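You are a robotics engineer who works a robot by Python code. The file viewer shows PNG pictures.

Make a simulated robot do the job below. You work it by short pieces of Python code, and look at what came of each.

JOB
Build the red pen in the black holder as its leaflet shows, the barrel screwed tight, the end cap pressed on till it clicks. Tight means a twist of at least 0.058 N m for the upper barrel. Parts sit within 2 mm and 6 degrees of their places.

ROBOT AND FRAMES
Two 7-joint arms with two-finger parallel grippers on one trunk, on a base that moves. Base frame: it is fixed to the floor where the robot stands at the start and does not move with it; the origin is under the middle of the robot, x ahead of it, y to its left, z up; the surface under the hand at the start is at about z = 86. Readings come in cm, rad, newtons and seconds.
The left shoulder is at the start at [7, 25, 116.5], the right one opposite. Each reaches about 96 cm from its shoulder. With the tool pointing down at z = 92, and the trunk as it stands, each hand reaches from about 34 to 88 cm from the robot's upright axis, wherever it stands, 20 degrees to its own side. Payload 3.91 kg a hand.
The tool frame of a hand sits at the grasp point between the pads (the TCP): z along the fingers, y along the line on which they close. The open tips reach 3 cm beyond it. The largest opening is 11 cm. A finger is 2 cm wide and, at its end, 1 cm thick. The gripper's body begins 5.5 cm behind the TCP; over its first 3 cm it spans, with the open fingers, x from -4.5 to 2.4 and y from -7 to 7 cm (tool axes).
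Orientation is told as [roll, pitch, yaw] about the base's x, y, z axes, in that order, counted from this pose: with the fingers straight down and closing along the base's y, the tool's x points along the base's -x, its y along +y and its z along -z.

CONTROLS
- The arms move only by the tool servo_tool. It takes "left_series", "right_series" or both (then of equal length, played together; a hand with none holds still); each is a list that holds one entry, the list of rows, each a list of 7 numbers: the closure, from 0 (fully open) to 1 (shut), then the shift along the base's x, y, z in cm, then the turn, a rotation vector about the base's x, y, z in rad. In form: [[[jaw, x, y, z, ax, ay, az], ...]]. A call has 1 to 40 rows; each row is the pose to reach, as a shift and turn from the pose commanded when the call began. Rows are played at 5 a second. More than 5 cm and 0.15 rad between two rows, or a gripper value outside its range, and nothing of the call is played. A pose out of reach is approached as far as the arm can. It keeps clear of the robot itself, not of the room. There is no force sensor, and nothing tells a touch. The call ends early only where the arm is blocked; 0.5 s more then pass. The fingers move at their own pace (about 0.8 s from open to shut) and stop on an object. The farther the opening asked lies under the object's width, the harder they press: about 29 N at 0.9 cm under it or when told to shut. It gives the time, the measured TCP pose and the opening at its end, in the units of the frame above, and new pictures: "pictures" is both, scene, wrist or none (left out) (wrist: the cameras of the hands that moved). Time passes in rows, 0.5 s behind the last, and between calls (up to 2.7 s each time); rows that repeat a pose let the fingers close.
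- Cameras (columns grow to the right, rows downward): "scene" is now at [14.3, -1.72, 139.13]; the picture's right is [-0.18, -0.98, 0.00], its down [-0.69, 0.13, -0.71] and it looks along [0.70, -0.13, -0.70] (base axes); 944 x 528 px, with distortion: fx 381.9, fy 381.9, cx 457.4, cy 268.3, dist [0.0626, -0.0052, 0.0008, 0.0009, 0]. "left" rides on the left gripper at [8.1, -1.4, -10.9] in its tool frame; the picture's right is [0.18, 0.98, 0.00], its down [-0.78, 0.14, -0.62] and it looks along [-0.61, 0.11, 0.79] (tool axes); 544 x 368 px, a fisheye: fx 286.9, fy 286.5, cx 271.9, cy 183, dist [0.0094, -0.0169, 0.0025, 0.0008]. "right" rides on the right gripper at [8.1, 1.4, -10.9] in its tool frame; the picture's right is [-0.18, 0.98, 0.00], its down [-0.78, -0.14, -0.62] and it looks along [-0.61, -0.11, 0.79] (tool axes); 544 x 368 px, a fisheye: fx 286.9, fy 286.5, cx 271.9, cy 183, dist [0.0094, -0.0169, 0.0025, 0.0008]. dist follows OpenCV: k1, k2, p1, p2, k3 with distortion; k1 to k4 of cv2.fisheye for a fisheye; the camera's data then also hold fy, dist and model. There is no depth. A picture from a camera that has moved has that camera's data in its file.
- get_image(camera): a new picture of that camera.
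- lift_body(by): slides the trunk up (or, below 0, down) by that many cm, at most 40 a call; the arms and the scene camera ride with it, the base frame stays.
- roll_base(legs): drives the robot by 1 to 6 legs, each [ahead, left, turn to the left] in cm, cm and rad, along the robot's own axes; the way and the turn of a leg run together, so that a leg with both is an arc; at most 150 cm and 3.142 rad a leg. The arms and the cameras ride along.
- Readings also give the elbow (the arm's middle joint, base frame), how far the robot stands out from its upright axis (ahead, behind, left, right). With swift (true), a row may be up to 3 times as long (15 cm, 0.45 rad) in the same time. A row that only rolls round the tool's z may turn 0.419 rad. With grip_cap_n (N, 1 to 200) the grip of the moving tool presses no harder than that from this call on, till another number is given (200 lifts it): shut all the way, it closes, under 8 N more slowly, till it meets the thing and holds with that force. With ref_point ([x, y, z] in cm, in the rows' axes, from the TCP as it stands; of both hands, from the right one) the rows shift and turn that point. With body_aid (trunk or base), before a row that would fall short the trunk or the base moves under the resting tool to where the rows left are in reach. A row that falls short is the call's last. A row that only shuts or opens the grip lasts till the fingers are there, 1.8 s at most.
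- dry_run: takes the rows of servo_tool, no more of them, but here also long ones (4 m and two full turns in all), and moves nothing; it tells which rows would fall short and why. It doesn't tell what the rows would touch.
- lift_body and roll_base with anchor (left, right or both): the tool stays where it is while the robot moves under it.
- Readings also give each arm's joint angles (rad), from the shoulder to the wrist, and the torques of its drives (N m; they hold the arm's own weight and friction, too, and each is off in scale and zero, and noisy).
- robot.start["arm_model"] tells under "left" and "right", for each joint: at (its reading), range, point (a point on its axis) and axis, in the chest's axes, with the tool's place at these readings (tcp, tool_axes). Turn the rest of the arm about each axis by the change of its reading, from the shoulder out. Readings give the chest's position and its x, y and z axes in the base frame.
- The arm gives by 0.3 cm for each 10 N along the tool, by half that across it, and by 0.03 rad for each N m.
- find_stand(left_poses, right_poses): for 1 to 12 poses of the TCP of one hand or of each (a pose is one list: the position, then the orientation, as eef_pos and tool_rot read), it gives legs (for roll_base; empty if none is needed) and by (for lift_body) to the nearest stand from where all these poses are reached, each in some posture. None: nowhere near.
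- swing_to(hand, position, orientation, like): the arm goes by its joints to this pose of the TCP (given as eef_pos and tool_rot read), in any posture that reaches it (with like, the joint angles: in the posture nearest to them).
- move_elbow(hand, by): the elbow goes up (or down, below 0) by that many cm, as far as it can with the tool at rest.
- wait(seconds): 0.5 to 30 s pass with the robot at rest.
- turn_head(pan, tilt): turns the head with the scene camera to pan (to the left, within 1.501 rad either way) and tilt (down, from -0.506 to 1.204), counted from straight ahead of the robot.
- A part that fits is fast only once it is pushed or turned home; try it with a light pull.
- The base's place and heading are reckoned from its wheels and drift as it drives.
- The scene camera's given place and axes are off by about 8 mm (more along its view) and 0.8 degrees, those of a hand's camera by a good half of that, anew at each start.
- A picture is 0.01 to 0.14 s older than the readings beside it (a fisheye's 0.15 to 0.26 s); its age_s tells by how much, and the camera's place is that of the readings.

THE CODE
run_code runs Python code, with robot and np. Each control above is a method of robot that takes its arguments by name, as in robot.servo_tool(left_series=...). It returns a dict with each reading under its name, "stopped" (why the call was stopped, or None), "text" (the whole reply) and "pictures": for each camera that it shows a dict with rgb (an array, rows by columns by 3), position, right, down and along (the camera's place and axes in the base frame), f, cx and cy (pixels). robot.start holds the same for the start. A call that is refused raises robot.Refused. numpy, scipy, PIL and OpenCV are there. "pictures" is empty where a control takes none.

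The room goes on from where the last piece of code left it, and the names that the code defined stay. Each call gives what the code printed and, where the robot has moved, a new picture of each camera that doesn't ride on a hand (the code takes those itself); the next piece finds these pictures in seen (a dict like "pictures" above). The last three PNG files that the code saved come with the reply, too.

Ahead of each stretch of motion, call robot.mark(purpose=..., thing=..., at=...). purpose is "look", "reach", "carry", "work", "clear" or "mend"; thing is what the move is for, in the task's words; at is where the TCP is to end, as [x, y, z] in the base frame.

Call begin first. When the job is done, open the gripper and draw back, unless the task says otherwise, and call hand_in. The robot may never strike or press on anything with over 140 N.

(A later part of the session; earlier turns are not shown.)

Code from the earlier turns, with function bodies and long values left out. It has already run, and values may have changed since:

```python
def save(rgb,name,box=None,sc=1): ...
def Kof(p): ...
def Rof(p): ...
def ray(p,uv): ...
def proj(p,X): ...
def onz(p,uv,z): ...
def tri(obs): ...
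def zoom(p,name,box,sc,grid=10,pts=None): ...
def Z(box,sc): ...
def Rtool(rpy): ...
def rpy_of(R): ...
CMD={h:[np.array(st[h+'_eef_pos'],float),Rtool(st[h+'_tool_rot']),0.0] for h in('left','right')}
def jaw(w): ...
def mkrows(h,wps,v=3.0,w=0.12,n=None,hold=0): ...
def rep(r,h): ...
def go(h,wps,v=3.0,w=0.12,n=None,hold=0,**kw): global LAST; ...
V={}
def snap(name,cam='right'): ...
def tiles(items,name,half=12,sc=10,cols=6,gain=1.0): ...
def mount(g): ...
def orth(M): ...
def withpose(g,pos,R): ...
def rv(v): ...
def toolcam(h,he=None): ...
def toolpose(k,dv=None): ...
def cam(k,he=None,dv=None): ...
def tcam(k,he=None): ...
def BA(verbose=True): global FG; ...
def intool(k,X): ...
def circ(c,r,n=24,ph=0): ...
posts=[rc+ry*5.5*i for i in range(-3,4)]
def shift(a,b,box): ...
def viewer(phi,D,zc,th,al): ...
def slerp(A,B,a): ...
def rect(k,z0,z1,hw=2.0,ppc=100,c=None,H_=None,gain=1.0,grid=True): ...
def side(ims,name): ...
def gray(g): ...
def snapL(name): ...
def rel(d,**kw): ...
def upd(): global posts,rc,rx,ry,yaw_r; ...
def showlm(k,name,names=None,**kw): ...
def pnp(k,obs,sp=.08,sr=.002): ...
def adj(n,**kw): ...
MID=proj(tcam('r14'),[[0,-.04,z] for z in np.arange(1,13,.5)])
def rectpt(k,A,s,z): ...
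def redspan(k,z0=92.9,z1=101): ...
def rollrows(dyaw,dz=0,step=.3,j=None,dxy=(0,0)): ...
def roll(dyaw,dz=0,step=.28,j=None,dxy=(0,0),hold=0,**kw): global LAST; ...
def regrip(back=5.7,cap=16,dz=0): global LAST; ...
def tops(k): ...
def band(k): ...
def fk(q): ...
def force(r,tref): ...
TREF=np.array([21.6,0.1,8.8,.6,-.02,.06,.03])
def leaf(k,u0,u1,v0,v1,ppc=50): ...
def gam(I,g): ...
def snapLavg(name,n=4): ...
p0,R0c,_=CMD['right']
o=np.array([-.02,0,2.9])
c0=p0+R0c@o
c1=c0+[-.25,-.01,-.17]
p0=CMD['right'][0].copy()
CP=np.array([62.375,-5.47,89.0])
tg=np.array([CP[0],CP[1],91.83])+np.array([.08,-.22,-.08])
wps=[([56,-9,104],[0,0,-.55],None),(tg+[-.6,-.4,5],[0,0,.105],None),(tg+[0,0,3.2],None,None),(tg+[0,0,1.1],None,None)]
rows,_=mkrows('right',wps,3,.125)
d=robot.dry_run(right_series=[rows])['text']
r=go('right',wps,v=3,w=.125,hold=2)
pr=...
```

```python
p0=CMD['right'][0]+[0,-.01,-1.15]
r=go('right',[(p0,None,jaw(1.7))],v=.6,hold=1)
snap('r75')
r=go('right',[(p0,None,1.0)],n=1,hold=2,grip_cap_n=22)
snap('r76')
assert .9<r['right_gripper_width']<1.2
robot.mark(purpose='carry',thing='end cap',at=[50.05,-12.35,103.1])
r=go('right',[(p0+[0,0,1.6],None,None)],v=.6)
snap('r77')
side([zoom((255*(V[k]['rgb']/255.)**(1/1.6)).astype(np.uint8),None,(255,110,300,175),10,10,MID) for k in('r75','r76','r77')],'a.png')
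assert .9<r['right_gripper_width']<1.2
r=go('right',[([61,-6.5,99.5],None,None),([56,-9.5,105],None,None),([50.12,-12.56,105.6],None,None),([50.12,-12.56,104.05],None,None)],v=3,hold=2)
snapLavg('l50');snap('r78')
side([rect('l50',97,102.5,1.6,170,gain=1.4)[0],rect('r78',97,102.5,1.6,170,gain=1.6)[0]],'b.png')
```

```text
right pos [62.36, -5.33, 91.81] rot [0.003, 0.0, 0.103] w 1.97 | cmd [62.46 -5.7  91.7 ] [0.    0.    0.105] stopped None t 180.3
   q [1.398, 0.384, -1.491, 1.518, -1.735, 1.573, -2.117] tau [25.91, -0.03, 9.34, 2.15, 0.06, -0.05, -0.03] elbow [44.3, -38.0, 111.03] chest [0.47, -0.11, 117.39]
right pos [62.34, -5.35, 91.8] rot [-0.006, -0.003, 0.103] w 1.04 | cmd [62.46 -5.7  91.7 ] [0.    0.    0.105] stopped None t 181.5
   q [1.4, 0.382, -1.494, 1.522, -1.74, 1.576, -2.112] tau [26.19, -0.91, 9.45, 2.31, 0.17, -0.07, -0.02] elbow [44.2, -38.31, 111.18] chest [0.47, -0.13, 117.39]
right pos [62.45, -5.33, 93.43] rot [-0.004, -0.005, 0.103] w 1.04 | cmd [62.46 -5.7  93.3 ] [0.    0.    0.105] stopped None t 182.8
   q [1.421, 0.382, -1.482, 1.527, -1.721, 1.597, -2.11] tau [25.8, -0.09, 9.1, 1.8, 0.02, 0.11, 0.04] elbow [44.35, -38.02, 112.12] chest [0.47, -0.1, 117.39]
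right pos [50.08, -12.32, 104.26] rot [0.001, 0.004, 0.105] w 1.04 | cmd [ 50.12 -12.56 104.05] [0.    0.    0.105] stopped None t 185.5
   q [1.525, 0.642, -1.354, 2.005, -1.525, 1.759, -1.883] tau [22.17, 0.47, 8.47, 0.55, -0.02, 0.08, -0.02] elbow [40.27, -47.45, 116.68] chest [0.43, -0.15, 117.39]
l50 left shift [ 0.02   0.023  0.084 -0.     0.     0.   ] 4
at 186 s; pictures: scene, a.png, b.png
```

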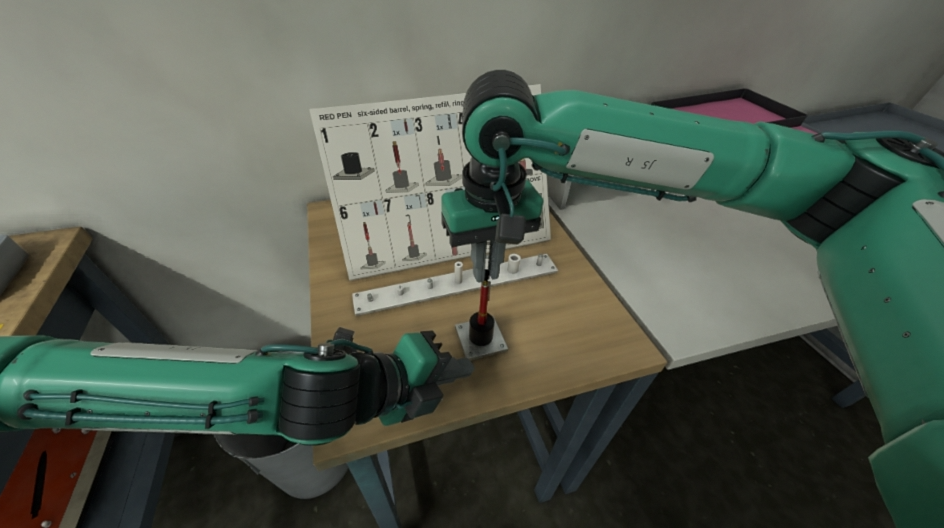

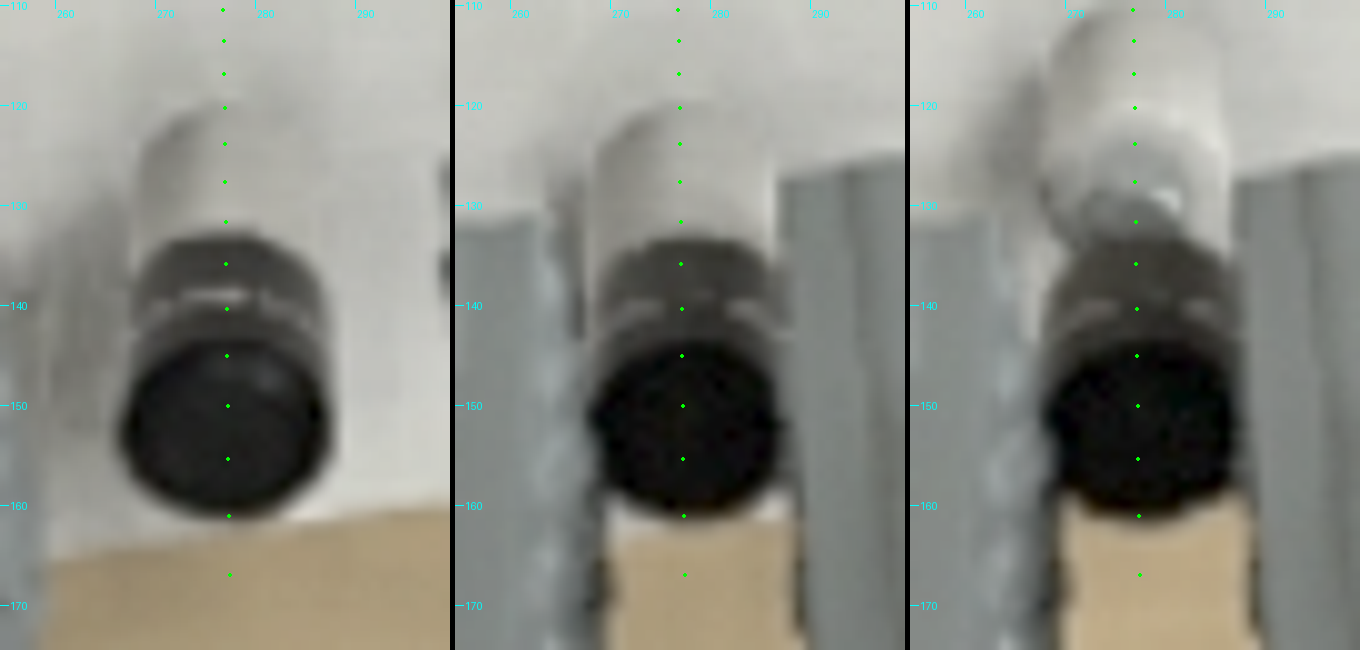

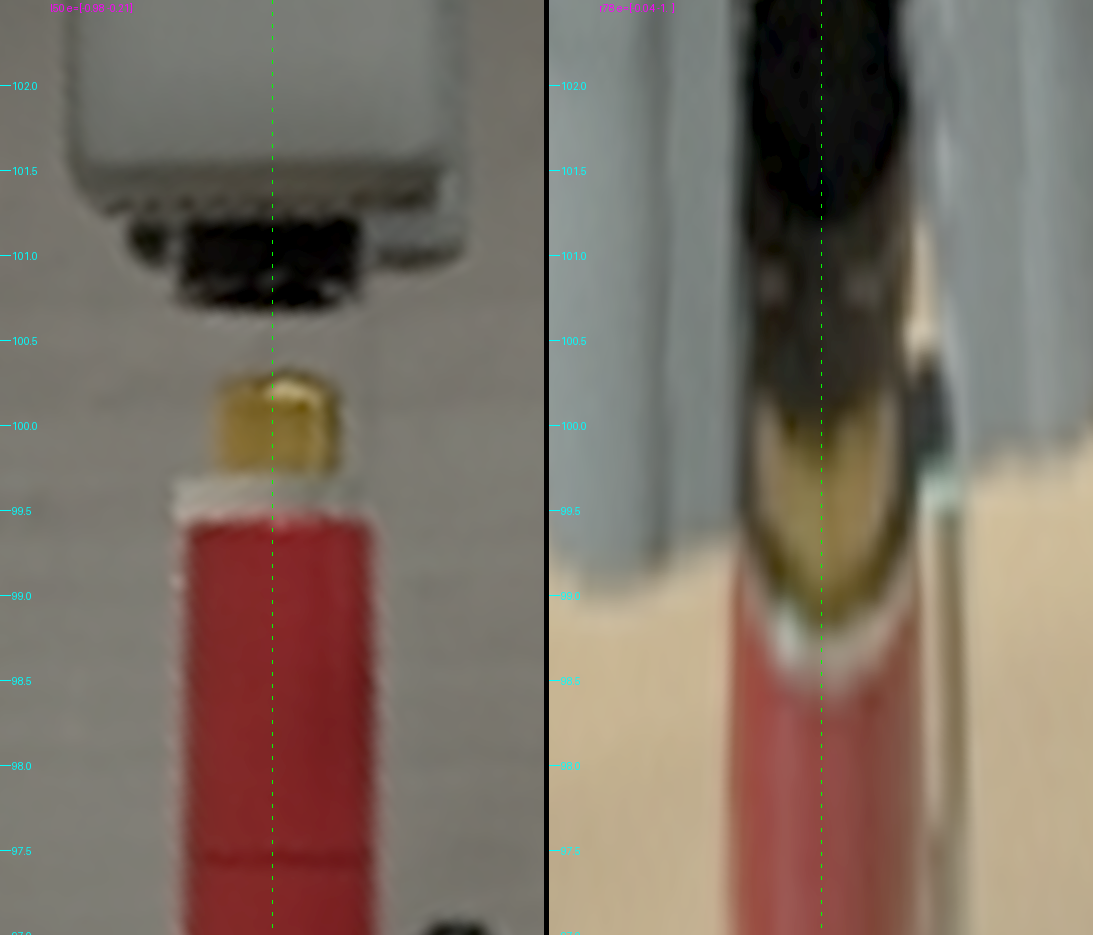

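```python
r=rel([-.05,0,-.42],v=.2,hold=1)
snapLavg('l51');snap('r79')
side([rect('l51',97,102.5,1.6,170,gain=1.4)[0],rect('r79',97,102.5,1.6,170,gain=1.6)[0]],'b.png')
```

```text
right pos [50.0, -12.24, 103.79] rot [0.001, 0.002, 0.105] w 1.04 | cmd [ 50.07 -12.56 103.63] [0.    0.    0.105] stopped None t 186.8
   q [1.539, 0.648, -1.377, 2.007, -1.52, 1.742, -1.883] tau [21.26, 0.33, 8.32, 0.23, -0.11, 0.01, 0.01] elbow [40.26, -47.87, 116.59] chest [0.4, -0.02, 117.25]
l51 left shift [-0.001  0.004  0.049 -0.    -0.    -0.   ] 4
at 187 s; pictures: scene, b.png
```

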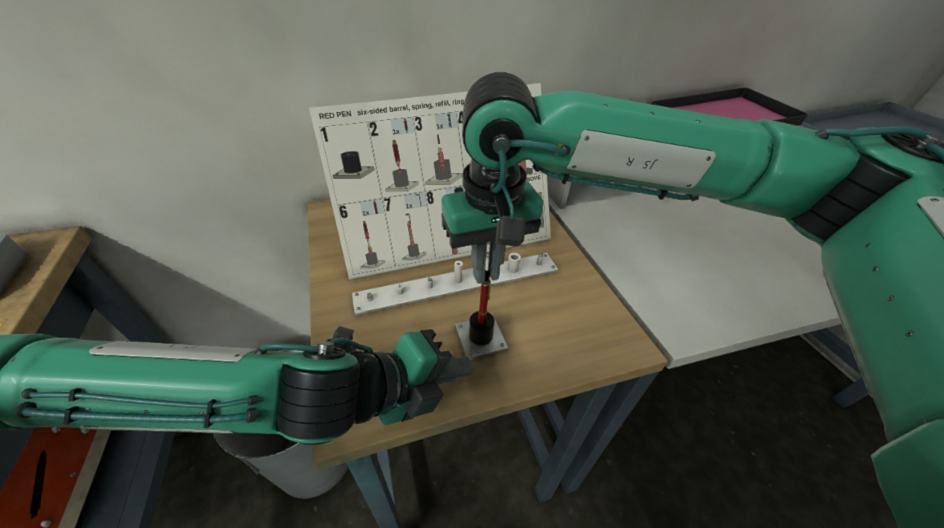

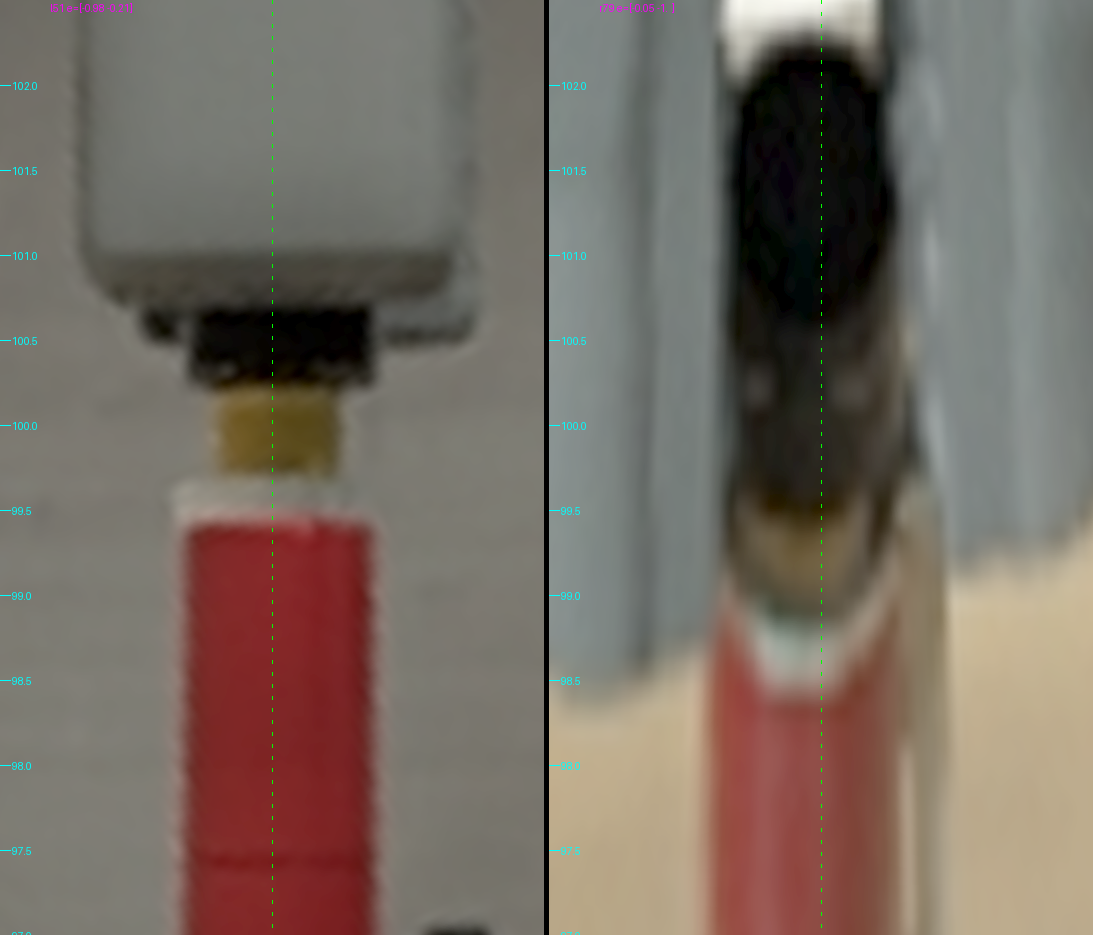

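```python
robot.mark(purpose='work',thing='end cap',at=[50.05,-12.3,103.0])
r=rel([0,.02,-.68],v=.2,hold=1)
print('force',force(r,TREF))
snapLavg('l52');snap('r80')
side([rect('l52',97,102.5,1.6,170,gain=1.4)[0],rect('r80',97,102.5,1.6,170,gain=1.6)[0]],'b.png')
```

```text
right pos [50.11, -12.3, 103.11] rot [0.001, 0.002, 0.105] w 1.04 | cmd [ 50.07 -12.54 102.95] [0.    0.    0.105] stopped None t 188.3
   q [1.531, 0.649, -1.381, 2.009, -1.532, 1.733, -1.887] tau [19.42, -0.48, 7.14, 0.25, -0.09, -0.04, 0.03] elbow [40.02, -47.52, 116.59] chest [0.36, -0.02, 117.26]
force [-0.497 -0.429  5.051]
l52 left shift [-0.019 -0.007  0.103 -0.     0.     0.   ] 4
at 188 s; pictures: scene, b.png
```

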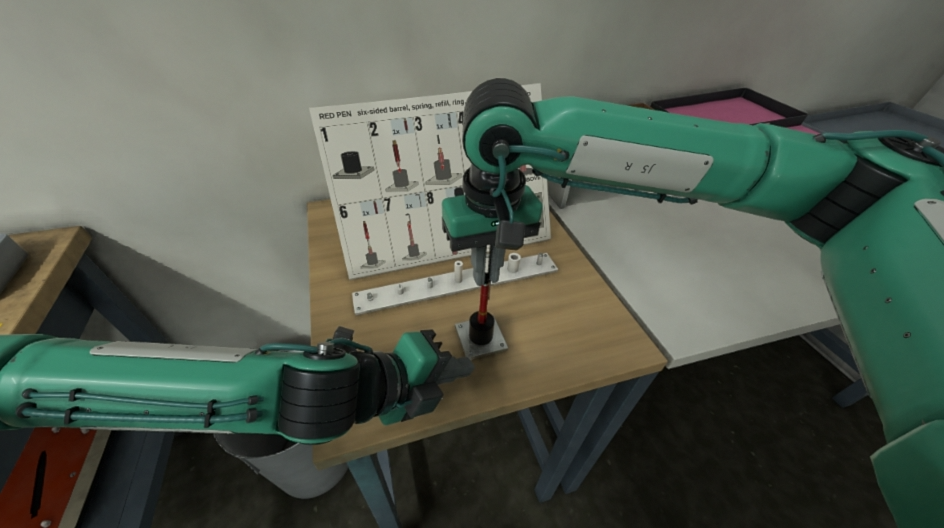

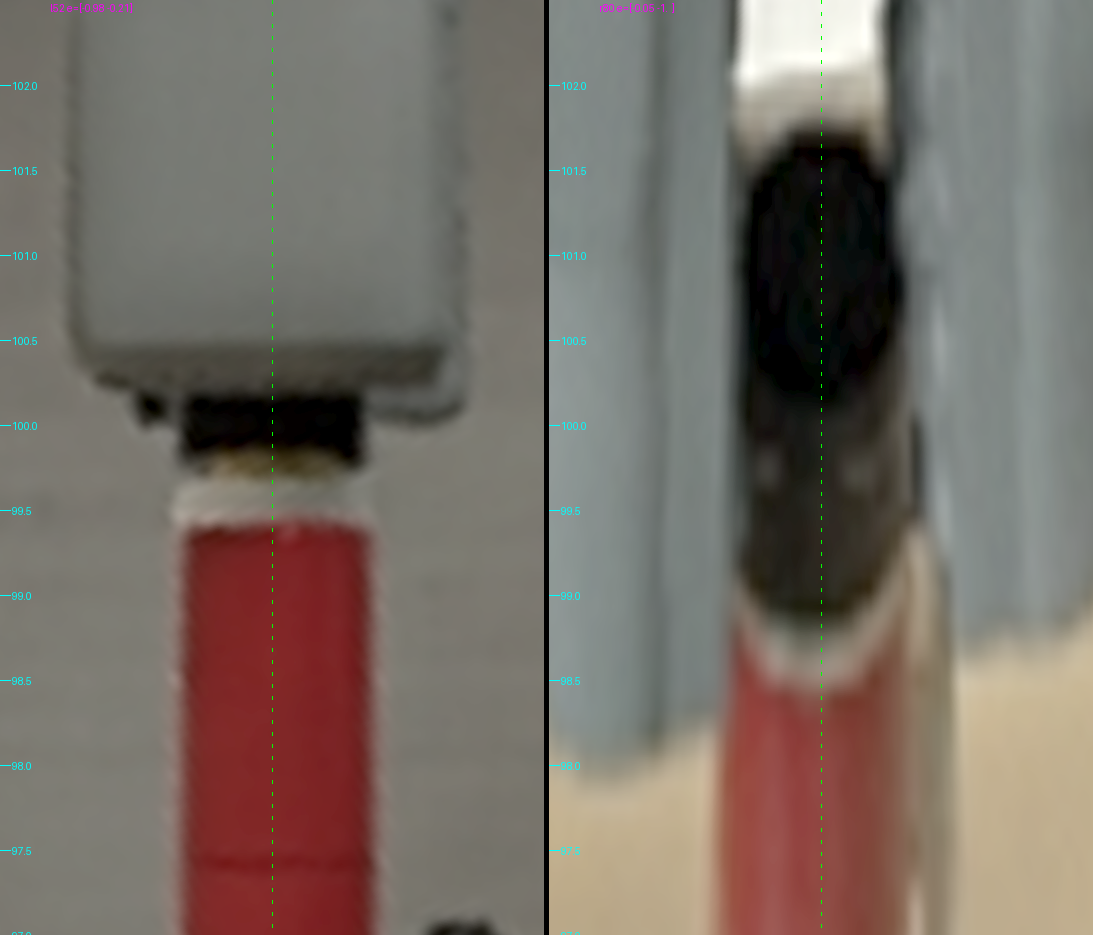

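```python
r=rel([0,0,-.55],n=4,hold=1,grip_cap_n=30)
print('force',force(r,TREF))
snapLavg('l53');snap('r81')
side([rect('l53',97,102.5,1.6,170,gain=1.4)[0],rect('r81',97,102.5,1.6,170,gain=1.6)[0]],'b.png')
```

```text
right pos [50.07, -12.29, 103.01] rot [0.001, -0.002, 0.106] w 1.04 | cmd [ 50.07 -12.54 102.4 ] [0.    0.    0.105] stopped None t 189.4
   q [1.527, 0.648, -1.382, 2.007, -1.538, 1.731, -1.887] tau [15.95, -0.4, 4.08, 0.49, -0.02, 0.01, 0.08] elbow [40.09, -47.68, 116.43] chest [0.38, 0.04, 117.22]
force [-0.184 -0.266 13.258]
l53 left shift [-0.04  -0.003  0.099 -0.    -0.    -0.   ] 4
at 189 s; pictures: scene, b.png
```

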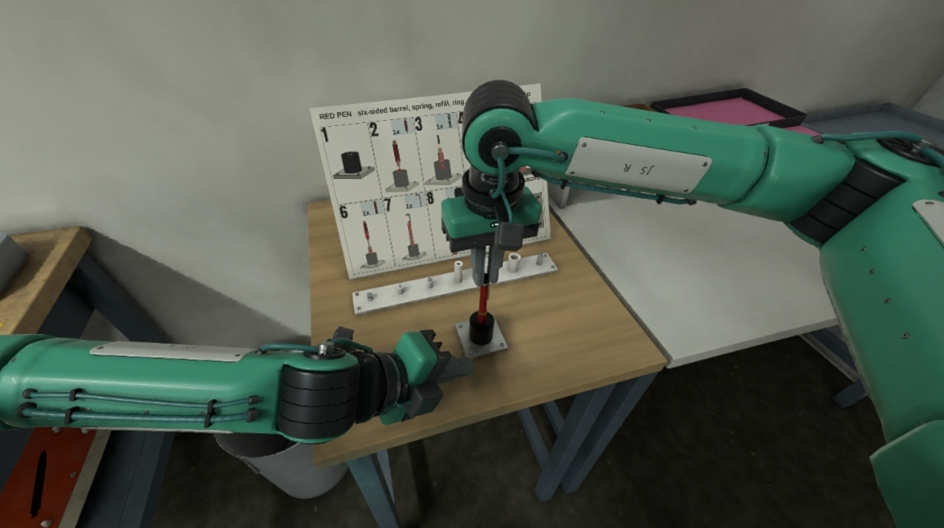

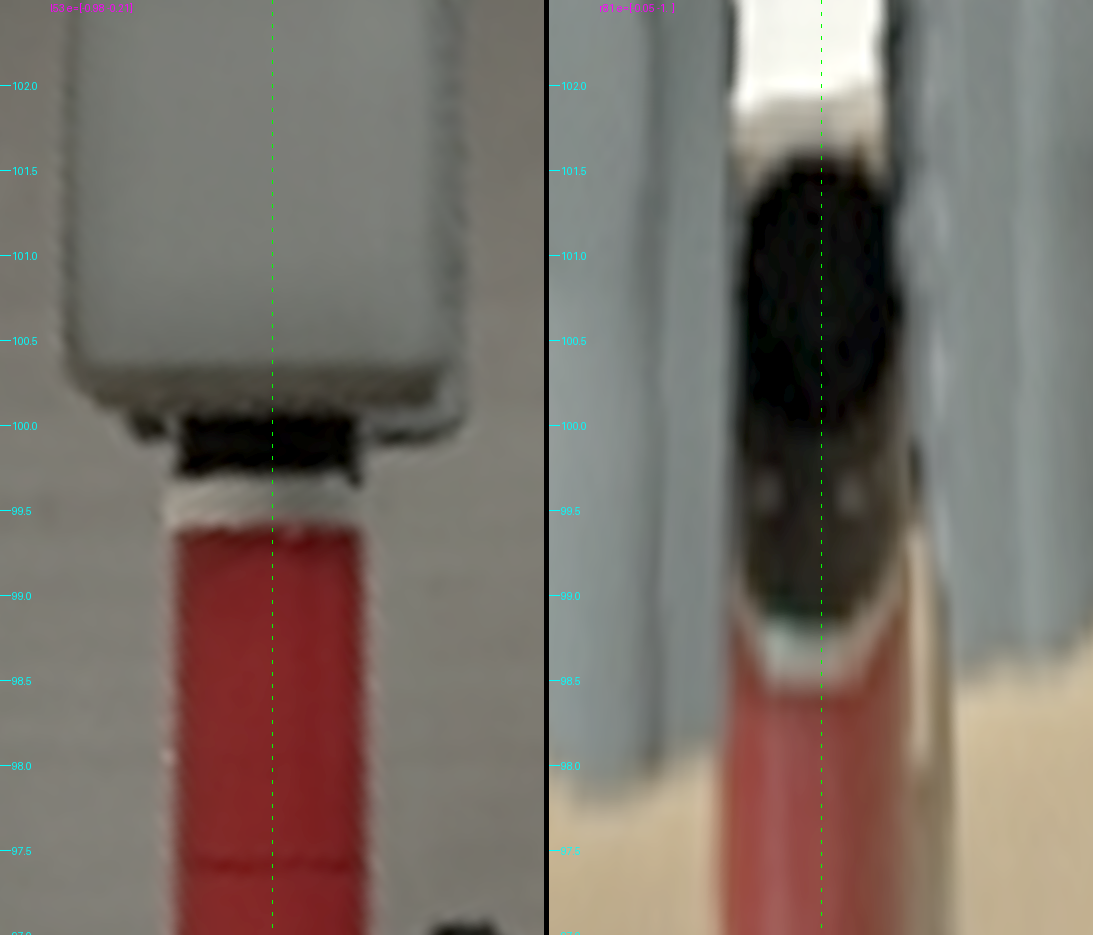

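```python
r=rel([0,0,-.4],n=3,hold=1)
print('force',force(r,TREF))
snapLavg('l54');snap('r82')
r=rel([0,0,1.17],n=6,hold=1)
print('force',force(r,TREF))
snapLavg('l55');snap('r83')
print(band('l53'),band('l54'),band('l55'))
side([rect(k,92,101.5,1.5,115,gain=1.4)[0] for k in('l53','l54','l55')],'b.png')
```

```text
right pos [50.05, -12.24, 102.73] rot [0.002, -0.004, 0.106] w 1.05 | cmd [ 50.07 -12.54 102.  ] [0.    0.    0.105] stopped None t 190.4
   q [1.522, 0.649, -1.384, 2.009, -1.545, 1.726, -1.888] tau [14.01, 0.58, 3.09, 1.02, 0.02, -0.03, -0.02] elbow [39.96, -47.35, 116.06] chest [0.37, 0.04, 117.21]
force [ 0.002 -0.454 16.673]
l54 left shift [-0.04   0.011  0.098 -0.    -0.     0.   ] 4
right pos [50.11, -12.39, 103.14] rot [0.001, 0.002, 0.105] w 1.04 | cmd [ 50.07 -12.54 103.17] [0.    0.    0.105] stopped None t 191.9
   q [1.529, 0.648, -1.379, 2.009, -1.532, 1.737, -1.883] tau [22.16, -0.64, 8.99, 0.23, 0.18, 0.13, 0.0] elbow [40.21, -47.34, 116.55] chest [0.53, 0.01, 117.35]
force [ 0.826  0.1   -1.143]
l55 left shift [ 0.01  -0.001  0.126 -0.     0.     0.   ] 4
[93.278 92.761  0.517] [93.271 92.755  0.516] [93.616 93.019  0.597]
at 192 s; pictures: scene, b.png
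```

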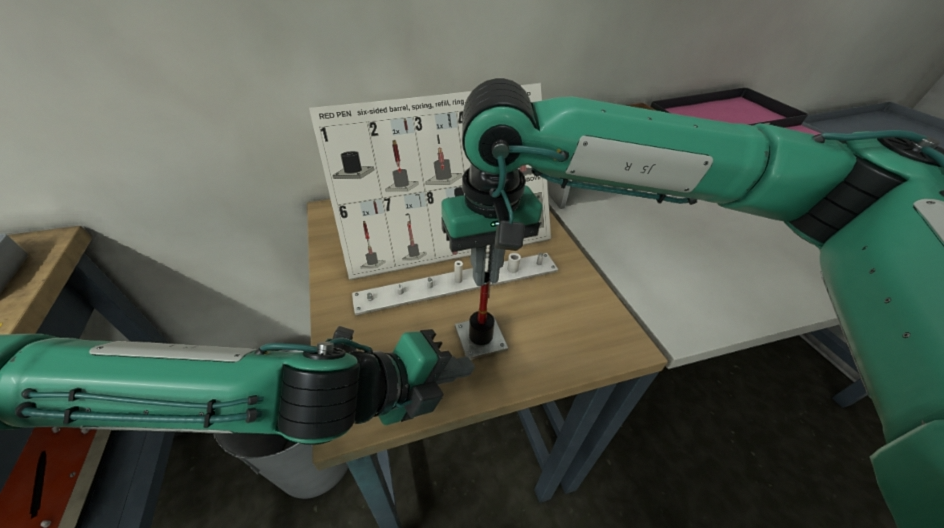

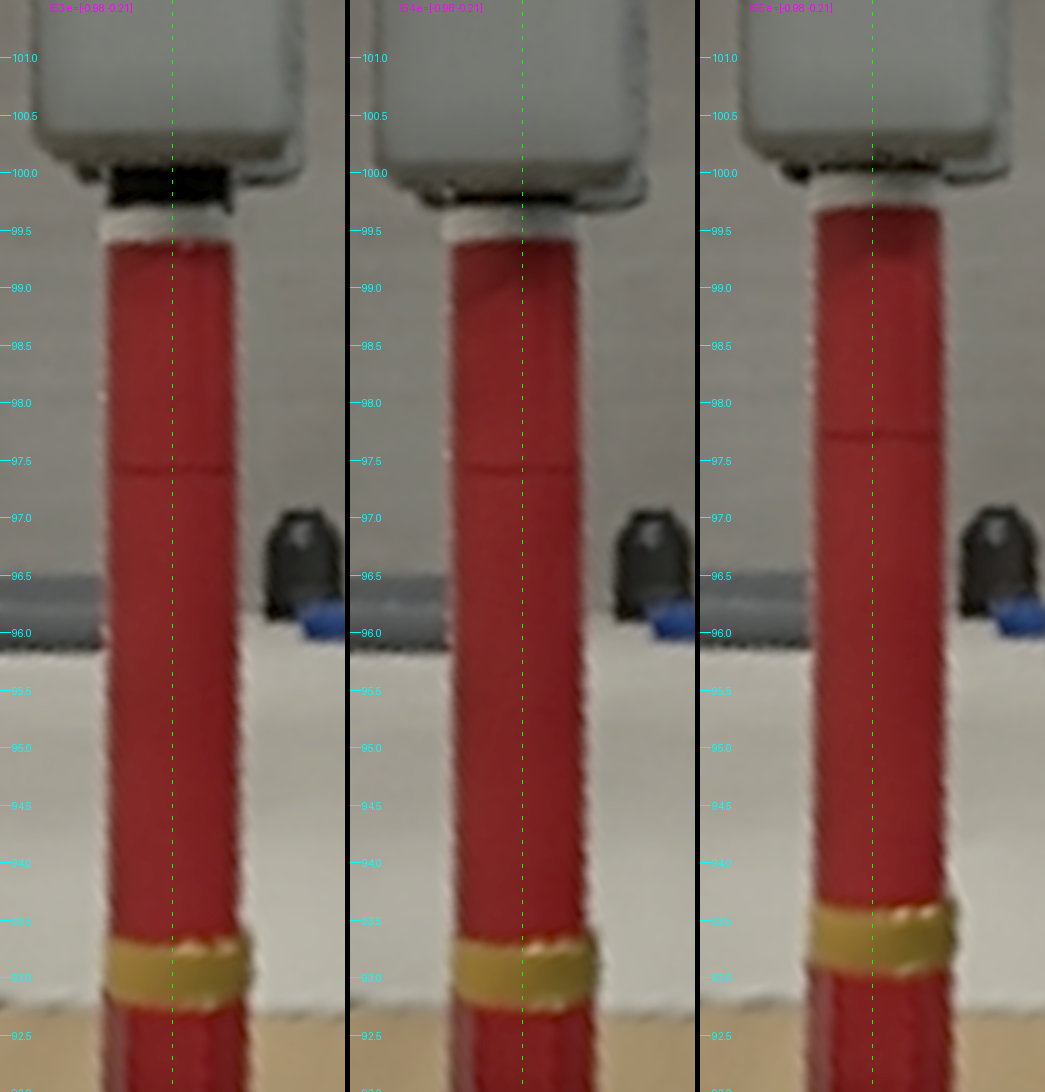

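```python
r=rel([0,0,-.38],n=3,hold=1)
print('force',force(r,TREF))
robot.mark(purpose='clear',thing='red pen',at=[50.1,-12.4,106.5])
p0=CMD['right'][0].copy()
r=go('right',[(p0,None,jaw(2.8))],n=1,hold=1)
r=go('right',[(p0+[0,0,3.4],None,jaw(4))],v=1.8,hold=1)
snapLavg('l56',8);snap('r84');snap('s3','scene')
print(band('l56'))
side([rect('l56',88.5,101.8,2.2,85,gain=1.4)[0],rect('l56',98.5,101.5,1.0,300,gain=1.8)[0],rect('r84',88.5,101.8,2.2,85,gain=1.4)[0]],'b.png')
zoom((255*(V['r84']['rgb']/255.)**(1/1.5)).astype(np.uint8),'a.png',(225,20,330,150),8,10)
```

```text
right pos [50.06, -12.4, 102.8] rot [0.001, 0.002, 0.105] w 1.04 | cmd [ 50.07 -12.54 102.79] [0.    0.    0.105] stopped None t 192.8
   q [1.524, 0.648, -1.382, 2.009, -1.539, 1.731, -1.885] tau [21.49, 0.45, 8.69, 0.67, 0.13, 0.03, 0.04] elbow [40.35, -47.54, 116.26] chest [0.53, -0.0, 117.35]
force [ 0.587 -0.197  0.131]
right pos [50.05, -12.27, 102.75] rot [0.001, 0.002, 0.105] w 2.85 | cmd [ 50.07 -12.54 102.79] [0.    0.    0.105] stopped None t 193.7
   q [1.524, 0.648, -1.382, 2.011, -1.539, 1.731, -1.883] tau [21.27, 0.32, 8.49, 0.6, -0.06, -0.01, -0.02] elbow [40.35, -47.54, 116.26] chest [0.53, -0.0, 117.35]
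right pos [49.88, -12.41, 106.39] rot [-0.001, -0.002, 0.105] w 4.05 | cmd [ 50.07 -12.54 106.19] [0.    0.    0.105] stopped None t 194.9
   q [1.573, 0.641, -1.346, 1.998, -1.482, 1.777, -1.878] tau [21.65, -0.75, 8.71, -0.16, 0.05, 0.06, 0.05] elbow [40.23, -47.32, 117.6] chest [0.52, 0.01, 117.35]
l56 left shift [ 0.005 -0.009  0.084 -0.    -0.    -0.   ] 4
[93.296 92.785  0.512]
at 195 s; pictures: scene, b.png, a.png
```

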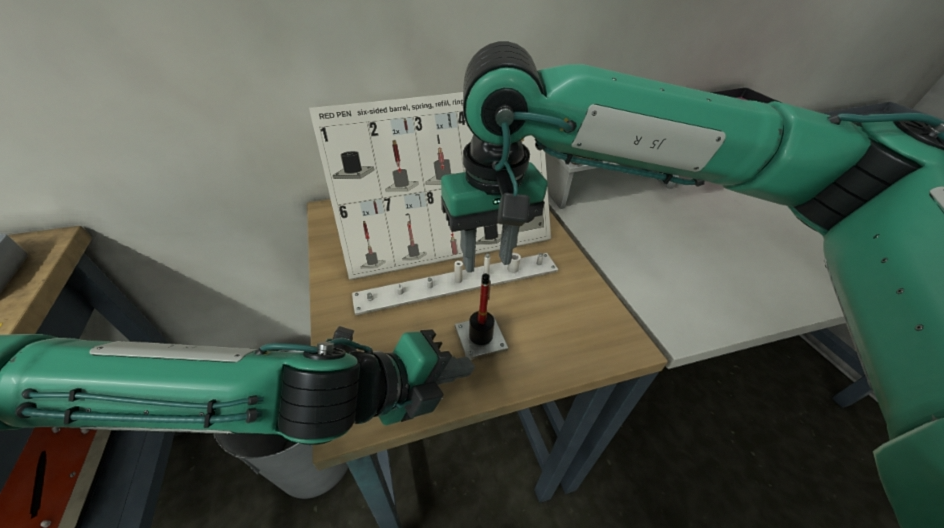

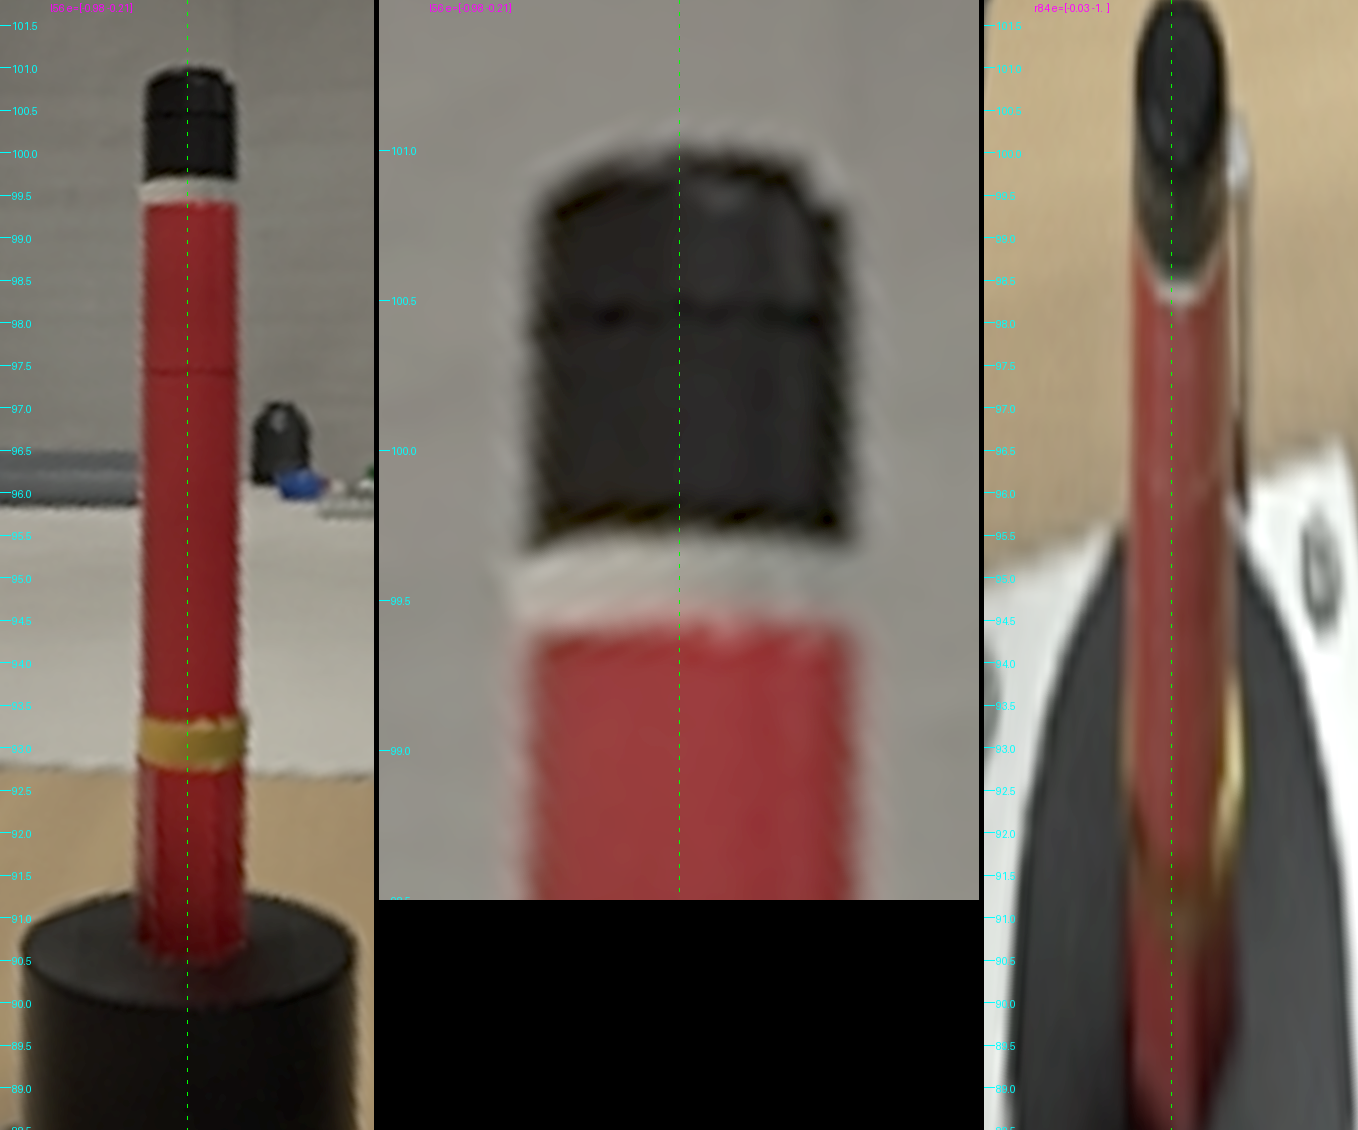

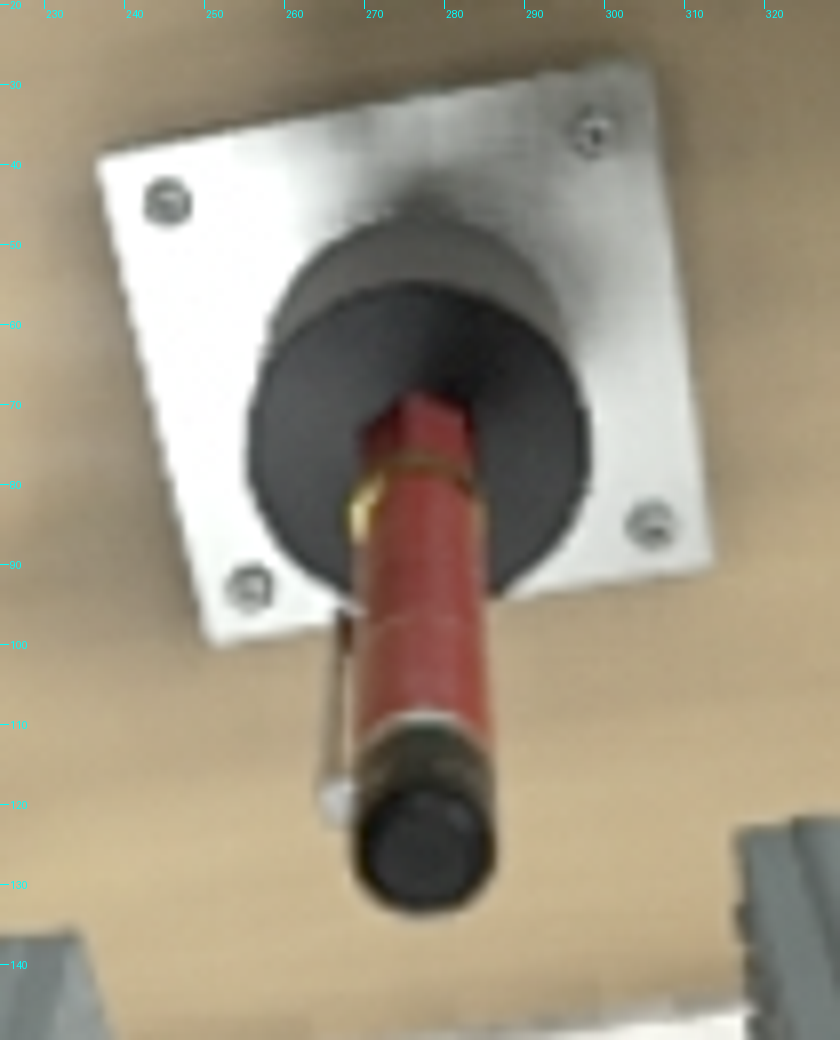

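```python
wr=[([49,-15,109.5],None,jaw(7)),([44,-26,112],[0,0,0.05],0.0)]
pl=CMD['left'][0]
wl=[(pl+[-1.5,5,6],None,1.0),(pl+[-1.5,15,14],None,0.0)]
rr,er=mkrows('right',wr,n=11);rl,el=mkrows('left',wl,n=11)
d=robot.dry_run(left_series=[rl],right_series=[rr])['text'];print(d);assert 'every' in d
robot.mark(purpose='clear',thing='red pen',at=[44,-26,112])
r=robot.servo_tool(left_series=[rl],right_series=[rr],grip_cap_n=200);CMD['right']=er;CMD['left']=el;LAST=r;rep(r,'right');rep(r,'left')
snap('s4','scene');snap('r85')
zoom(V['s4'],'a.png',(335,225,570,365),6,0)
save(V['r85']['rgb'],'r.png',None,2)
```

```text
left hand would fall short: row 8, 9, 10, 11 (row 8: joint 4 at its end (1 is at the shoulder); short by 1.1 cm and 0.0 rad; the last pose is in reach with the trunk moved by -10.0 cm; with body_aid the robot looks for a place from which the rows are in reach)
Traceback (most recent call last):
  File "code92", line 6, in <module>
    d=robot.dry_run(left_series=[rl],right_series=[rr])['text'];print(d);assert 'every' in d
                                                                                ^^^^^^^^^^^^
AssertionError
at 195 s; pictures: scene
```

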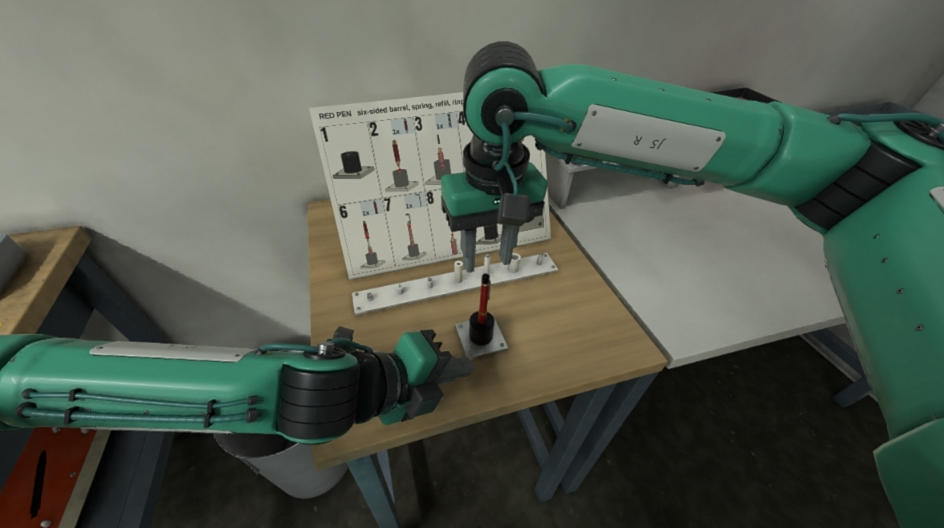

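```python
wl=[(pl+[0,5,6],None,1.0),(pl+[3.5,14,13],None,0.0)]
rr,er=mkrows('right',wr,n=11);rl,el=mkrows('left',wl,n=11)
d=robot.dry_run(left_series=[rl],right_series=[rr])['text'];print(d);assert 'every' in d
robot.mark(purpose='clear',thing='red pen',at=[44,-26,112])
r=robot.servo_tool(left_series=[rl],right_series=[rr],grip_cap_n=200);CMD['right']=er;CMD['left']=el;LAST=r;rep(r,'right');rep(r,'left')
snap('s4','scene');snap('r85')
zoom(V['s4'],'a.png',(335,225,570,365),6,0)
save(V['r85']['rgb'],'r.png',None,2)
```

```text
every row is in reach
right pos [44.01, -25.84, 112.12] rot [-0.003, -0.005, 0.055] w 11.0 | cmd [ 44. -26. 112.] [0.   0.   0.05] stopped None t 197.6
   q [1.703, 1.028, -1.3, 2.189, -1.293, 1.841, -1.99] tau [16.7, -2.1, 7.79, -1.47, 0.05, 0.15, 0.09] elbow [29.32, -58.17, 120.99] chest [0.29, -0.1, 117.35]
left pos [45.07, 7.69, 105.4] rot [0.991, 0.003, -2.744] w 10.99 | cmd [ 45.12   7.7  105.41] [ 0.995  0.    -2.74 ] stopped None t 197.6
   q [1.915, 0.986, -2.002, 2.402, 1.14, -0.393, -1.038] tau [14.75, -2.12, 8.68, -2.3, -0.55, 0.82, -0.09] elbow [29.69, 57.25, 124.35] chest [0.29, -0.1, 117.35]
at 198 s; pictures: scene, a.png, r.png
```

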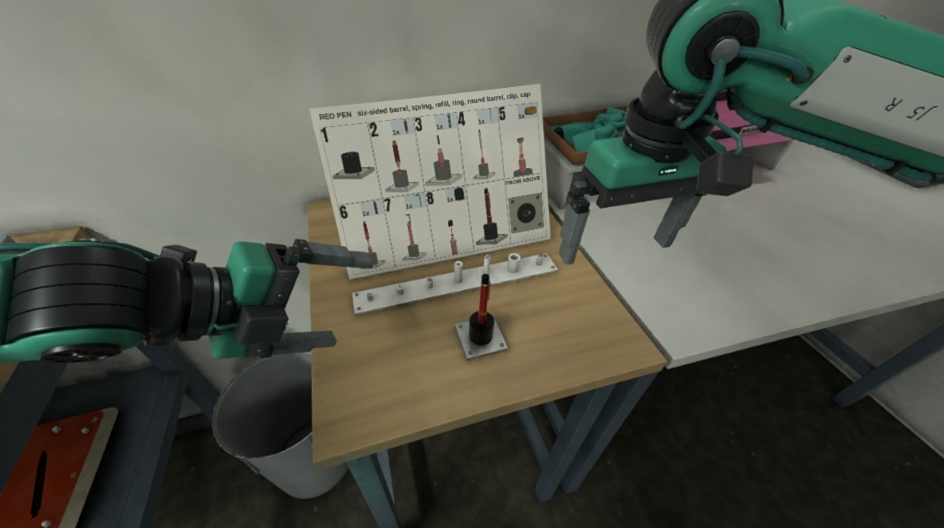

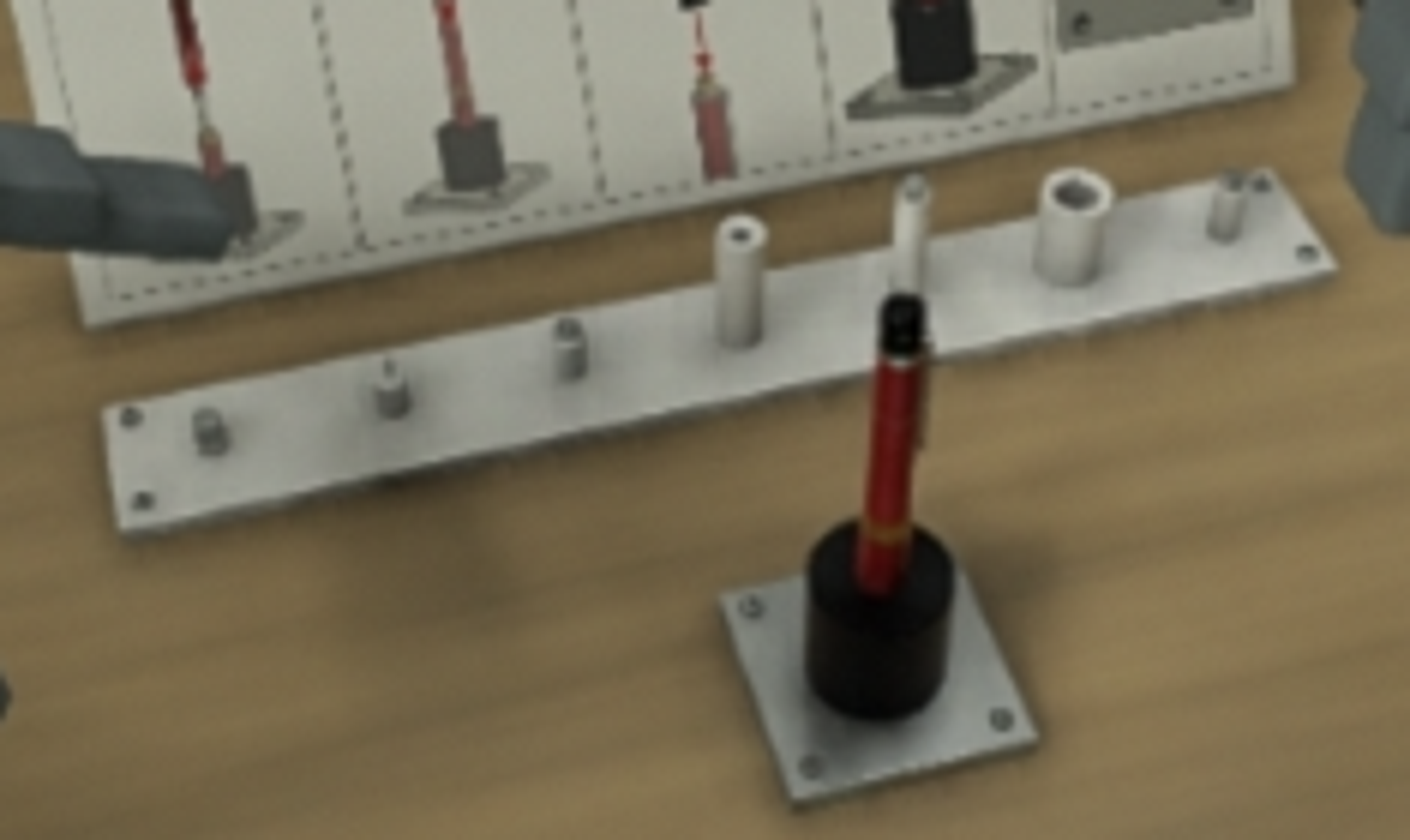

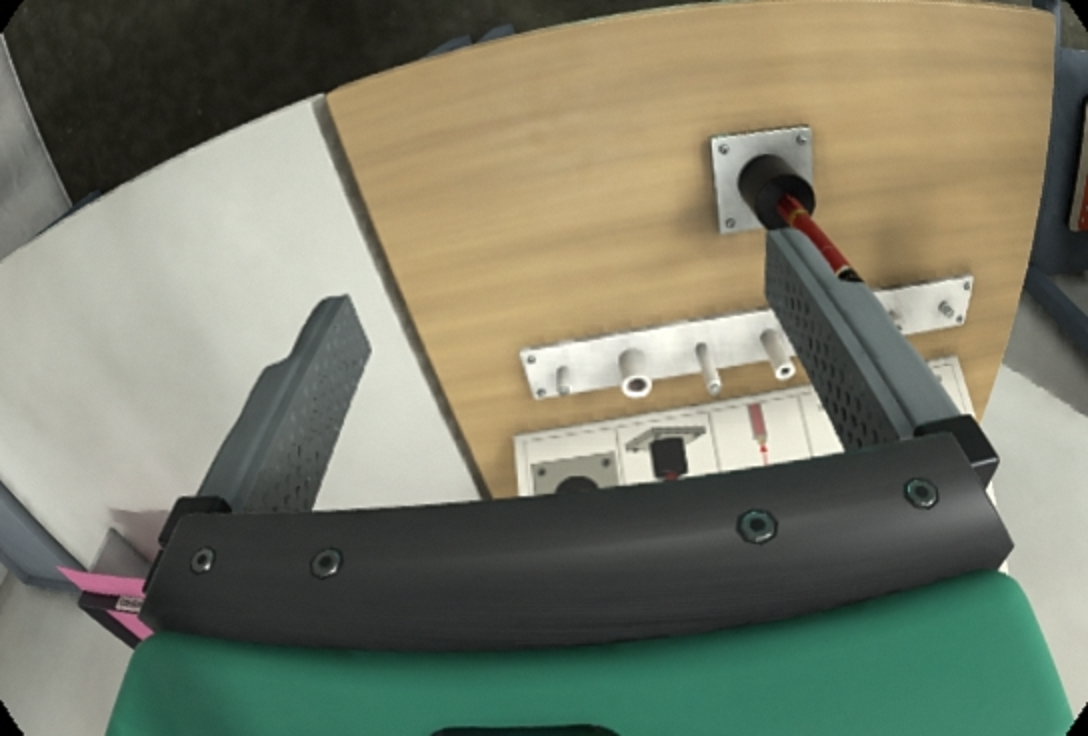

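Request:
hand_in()

```text
Handed in.
```

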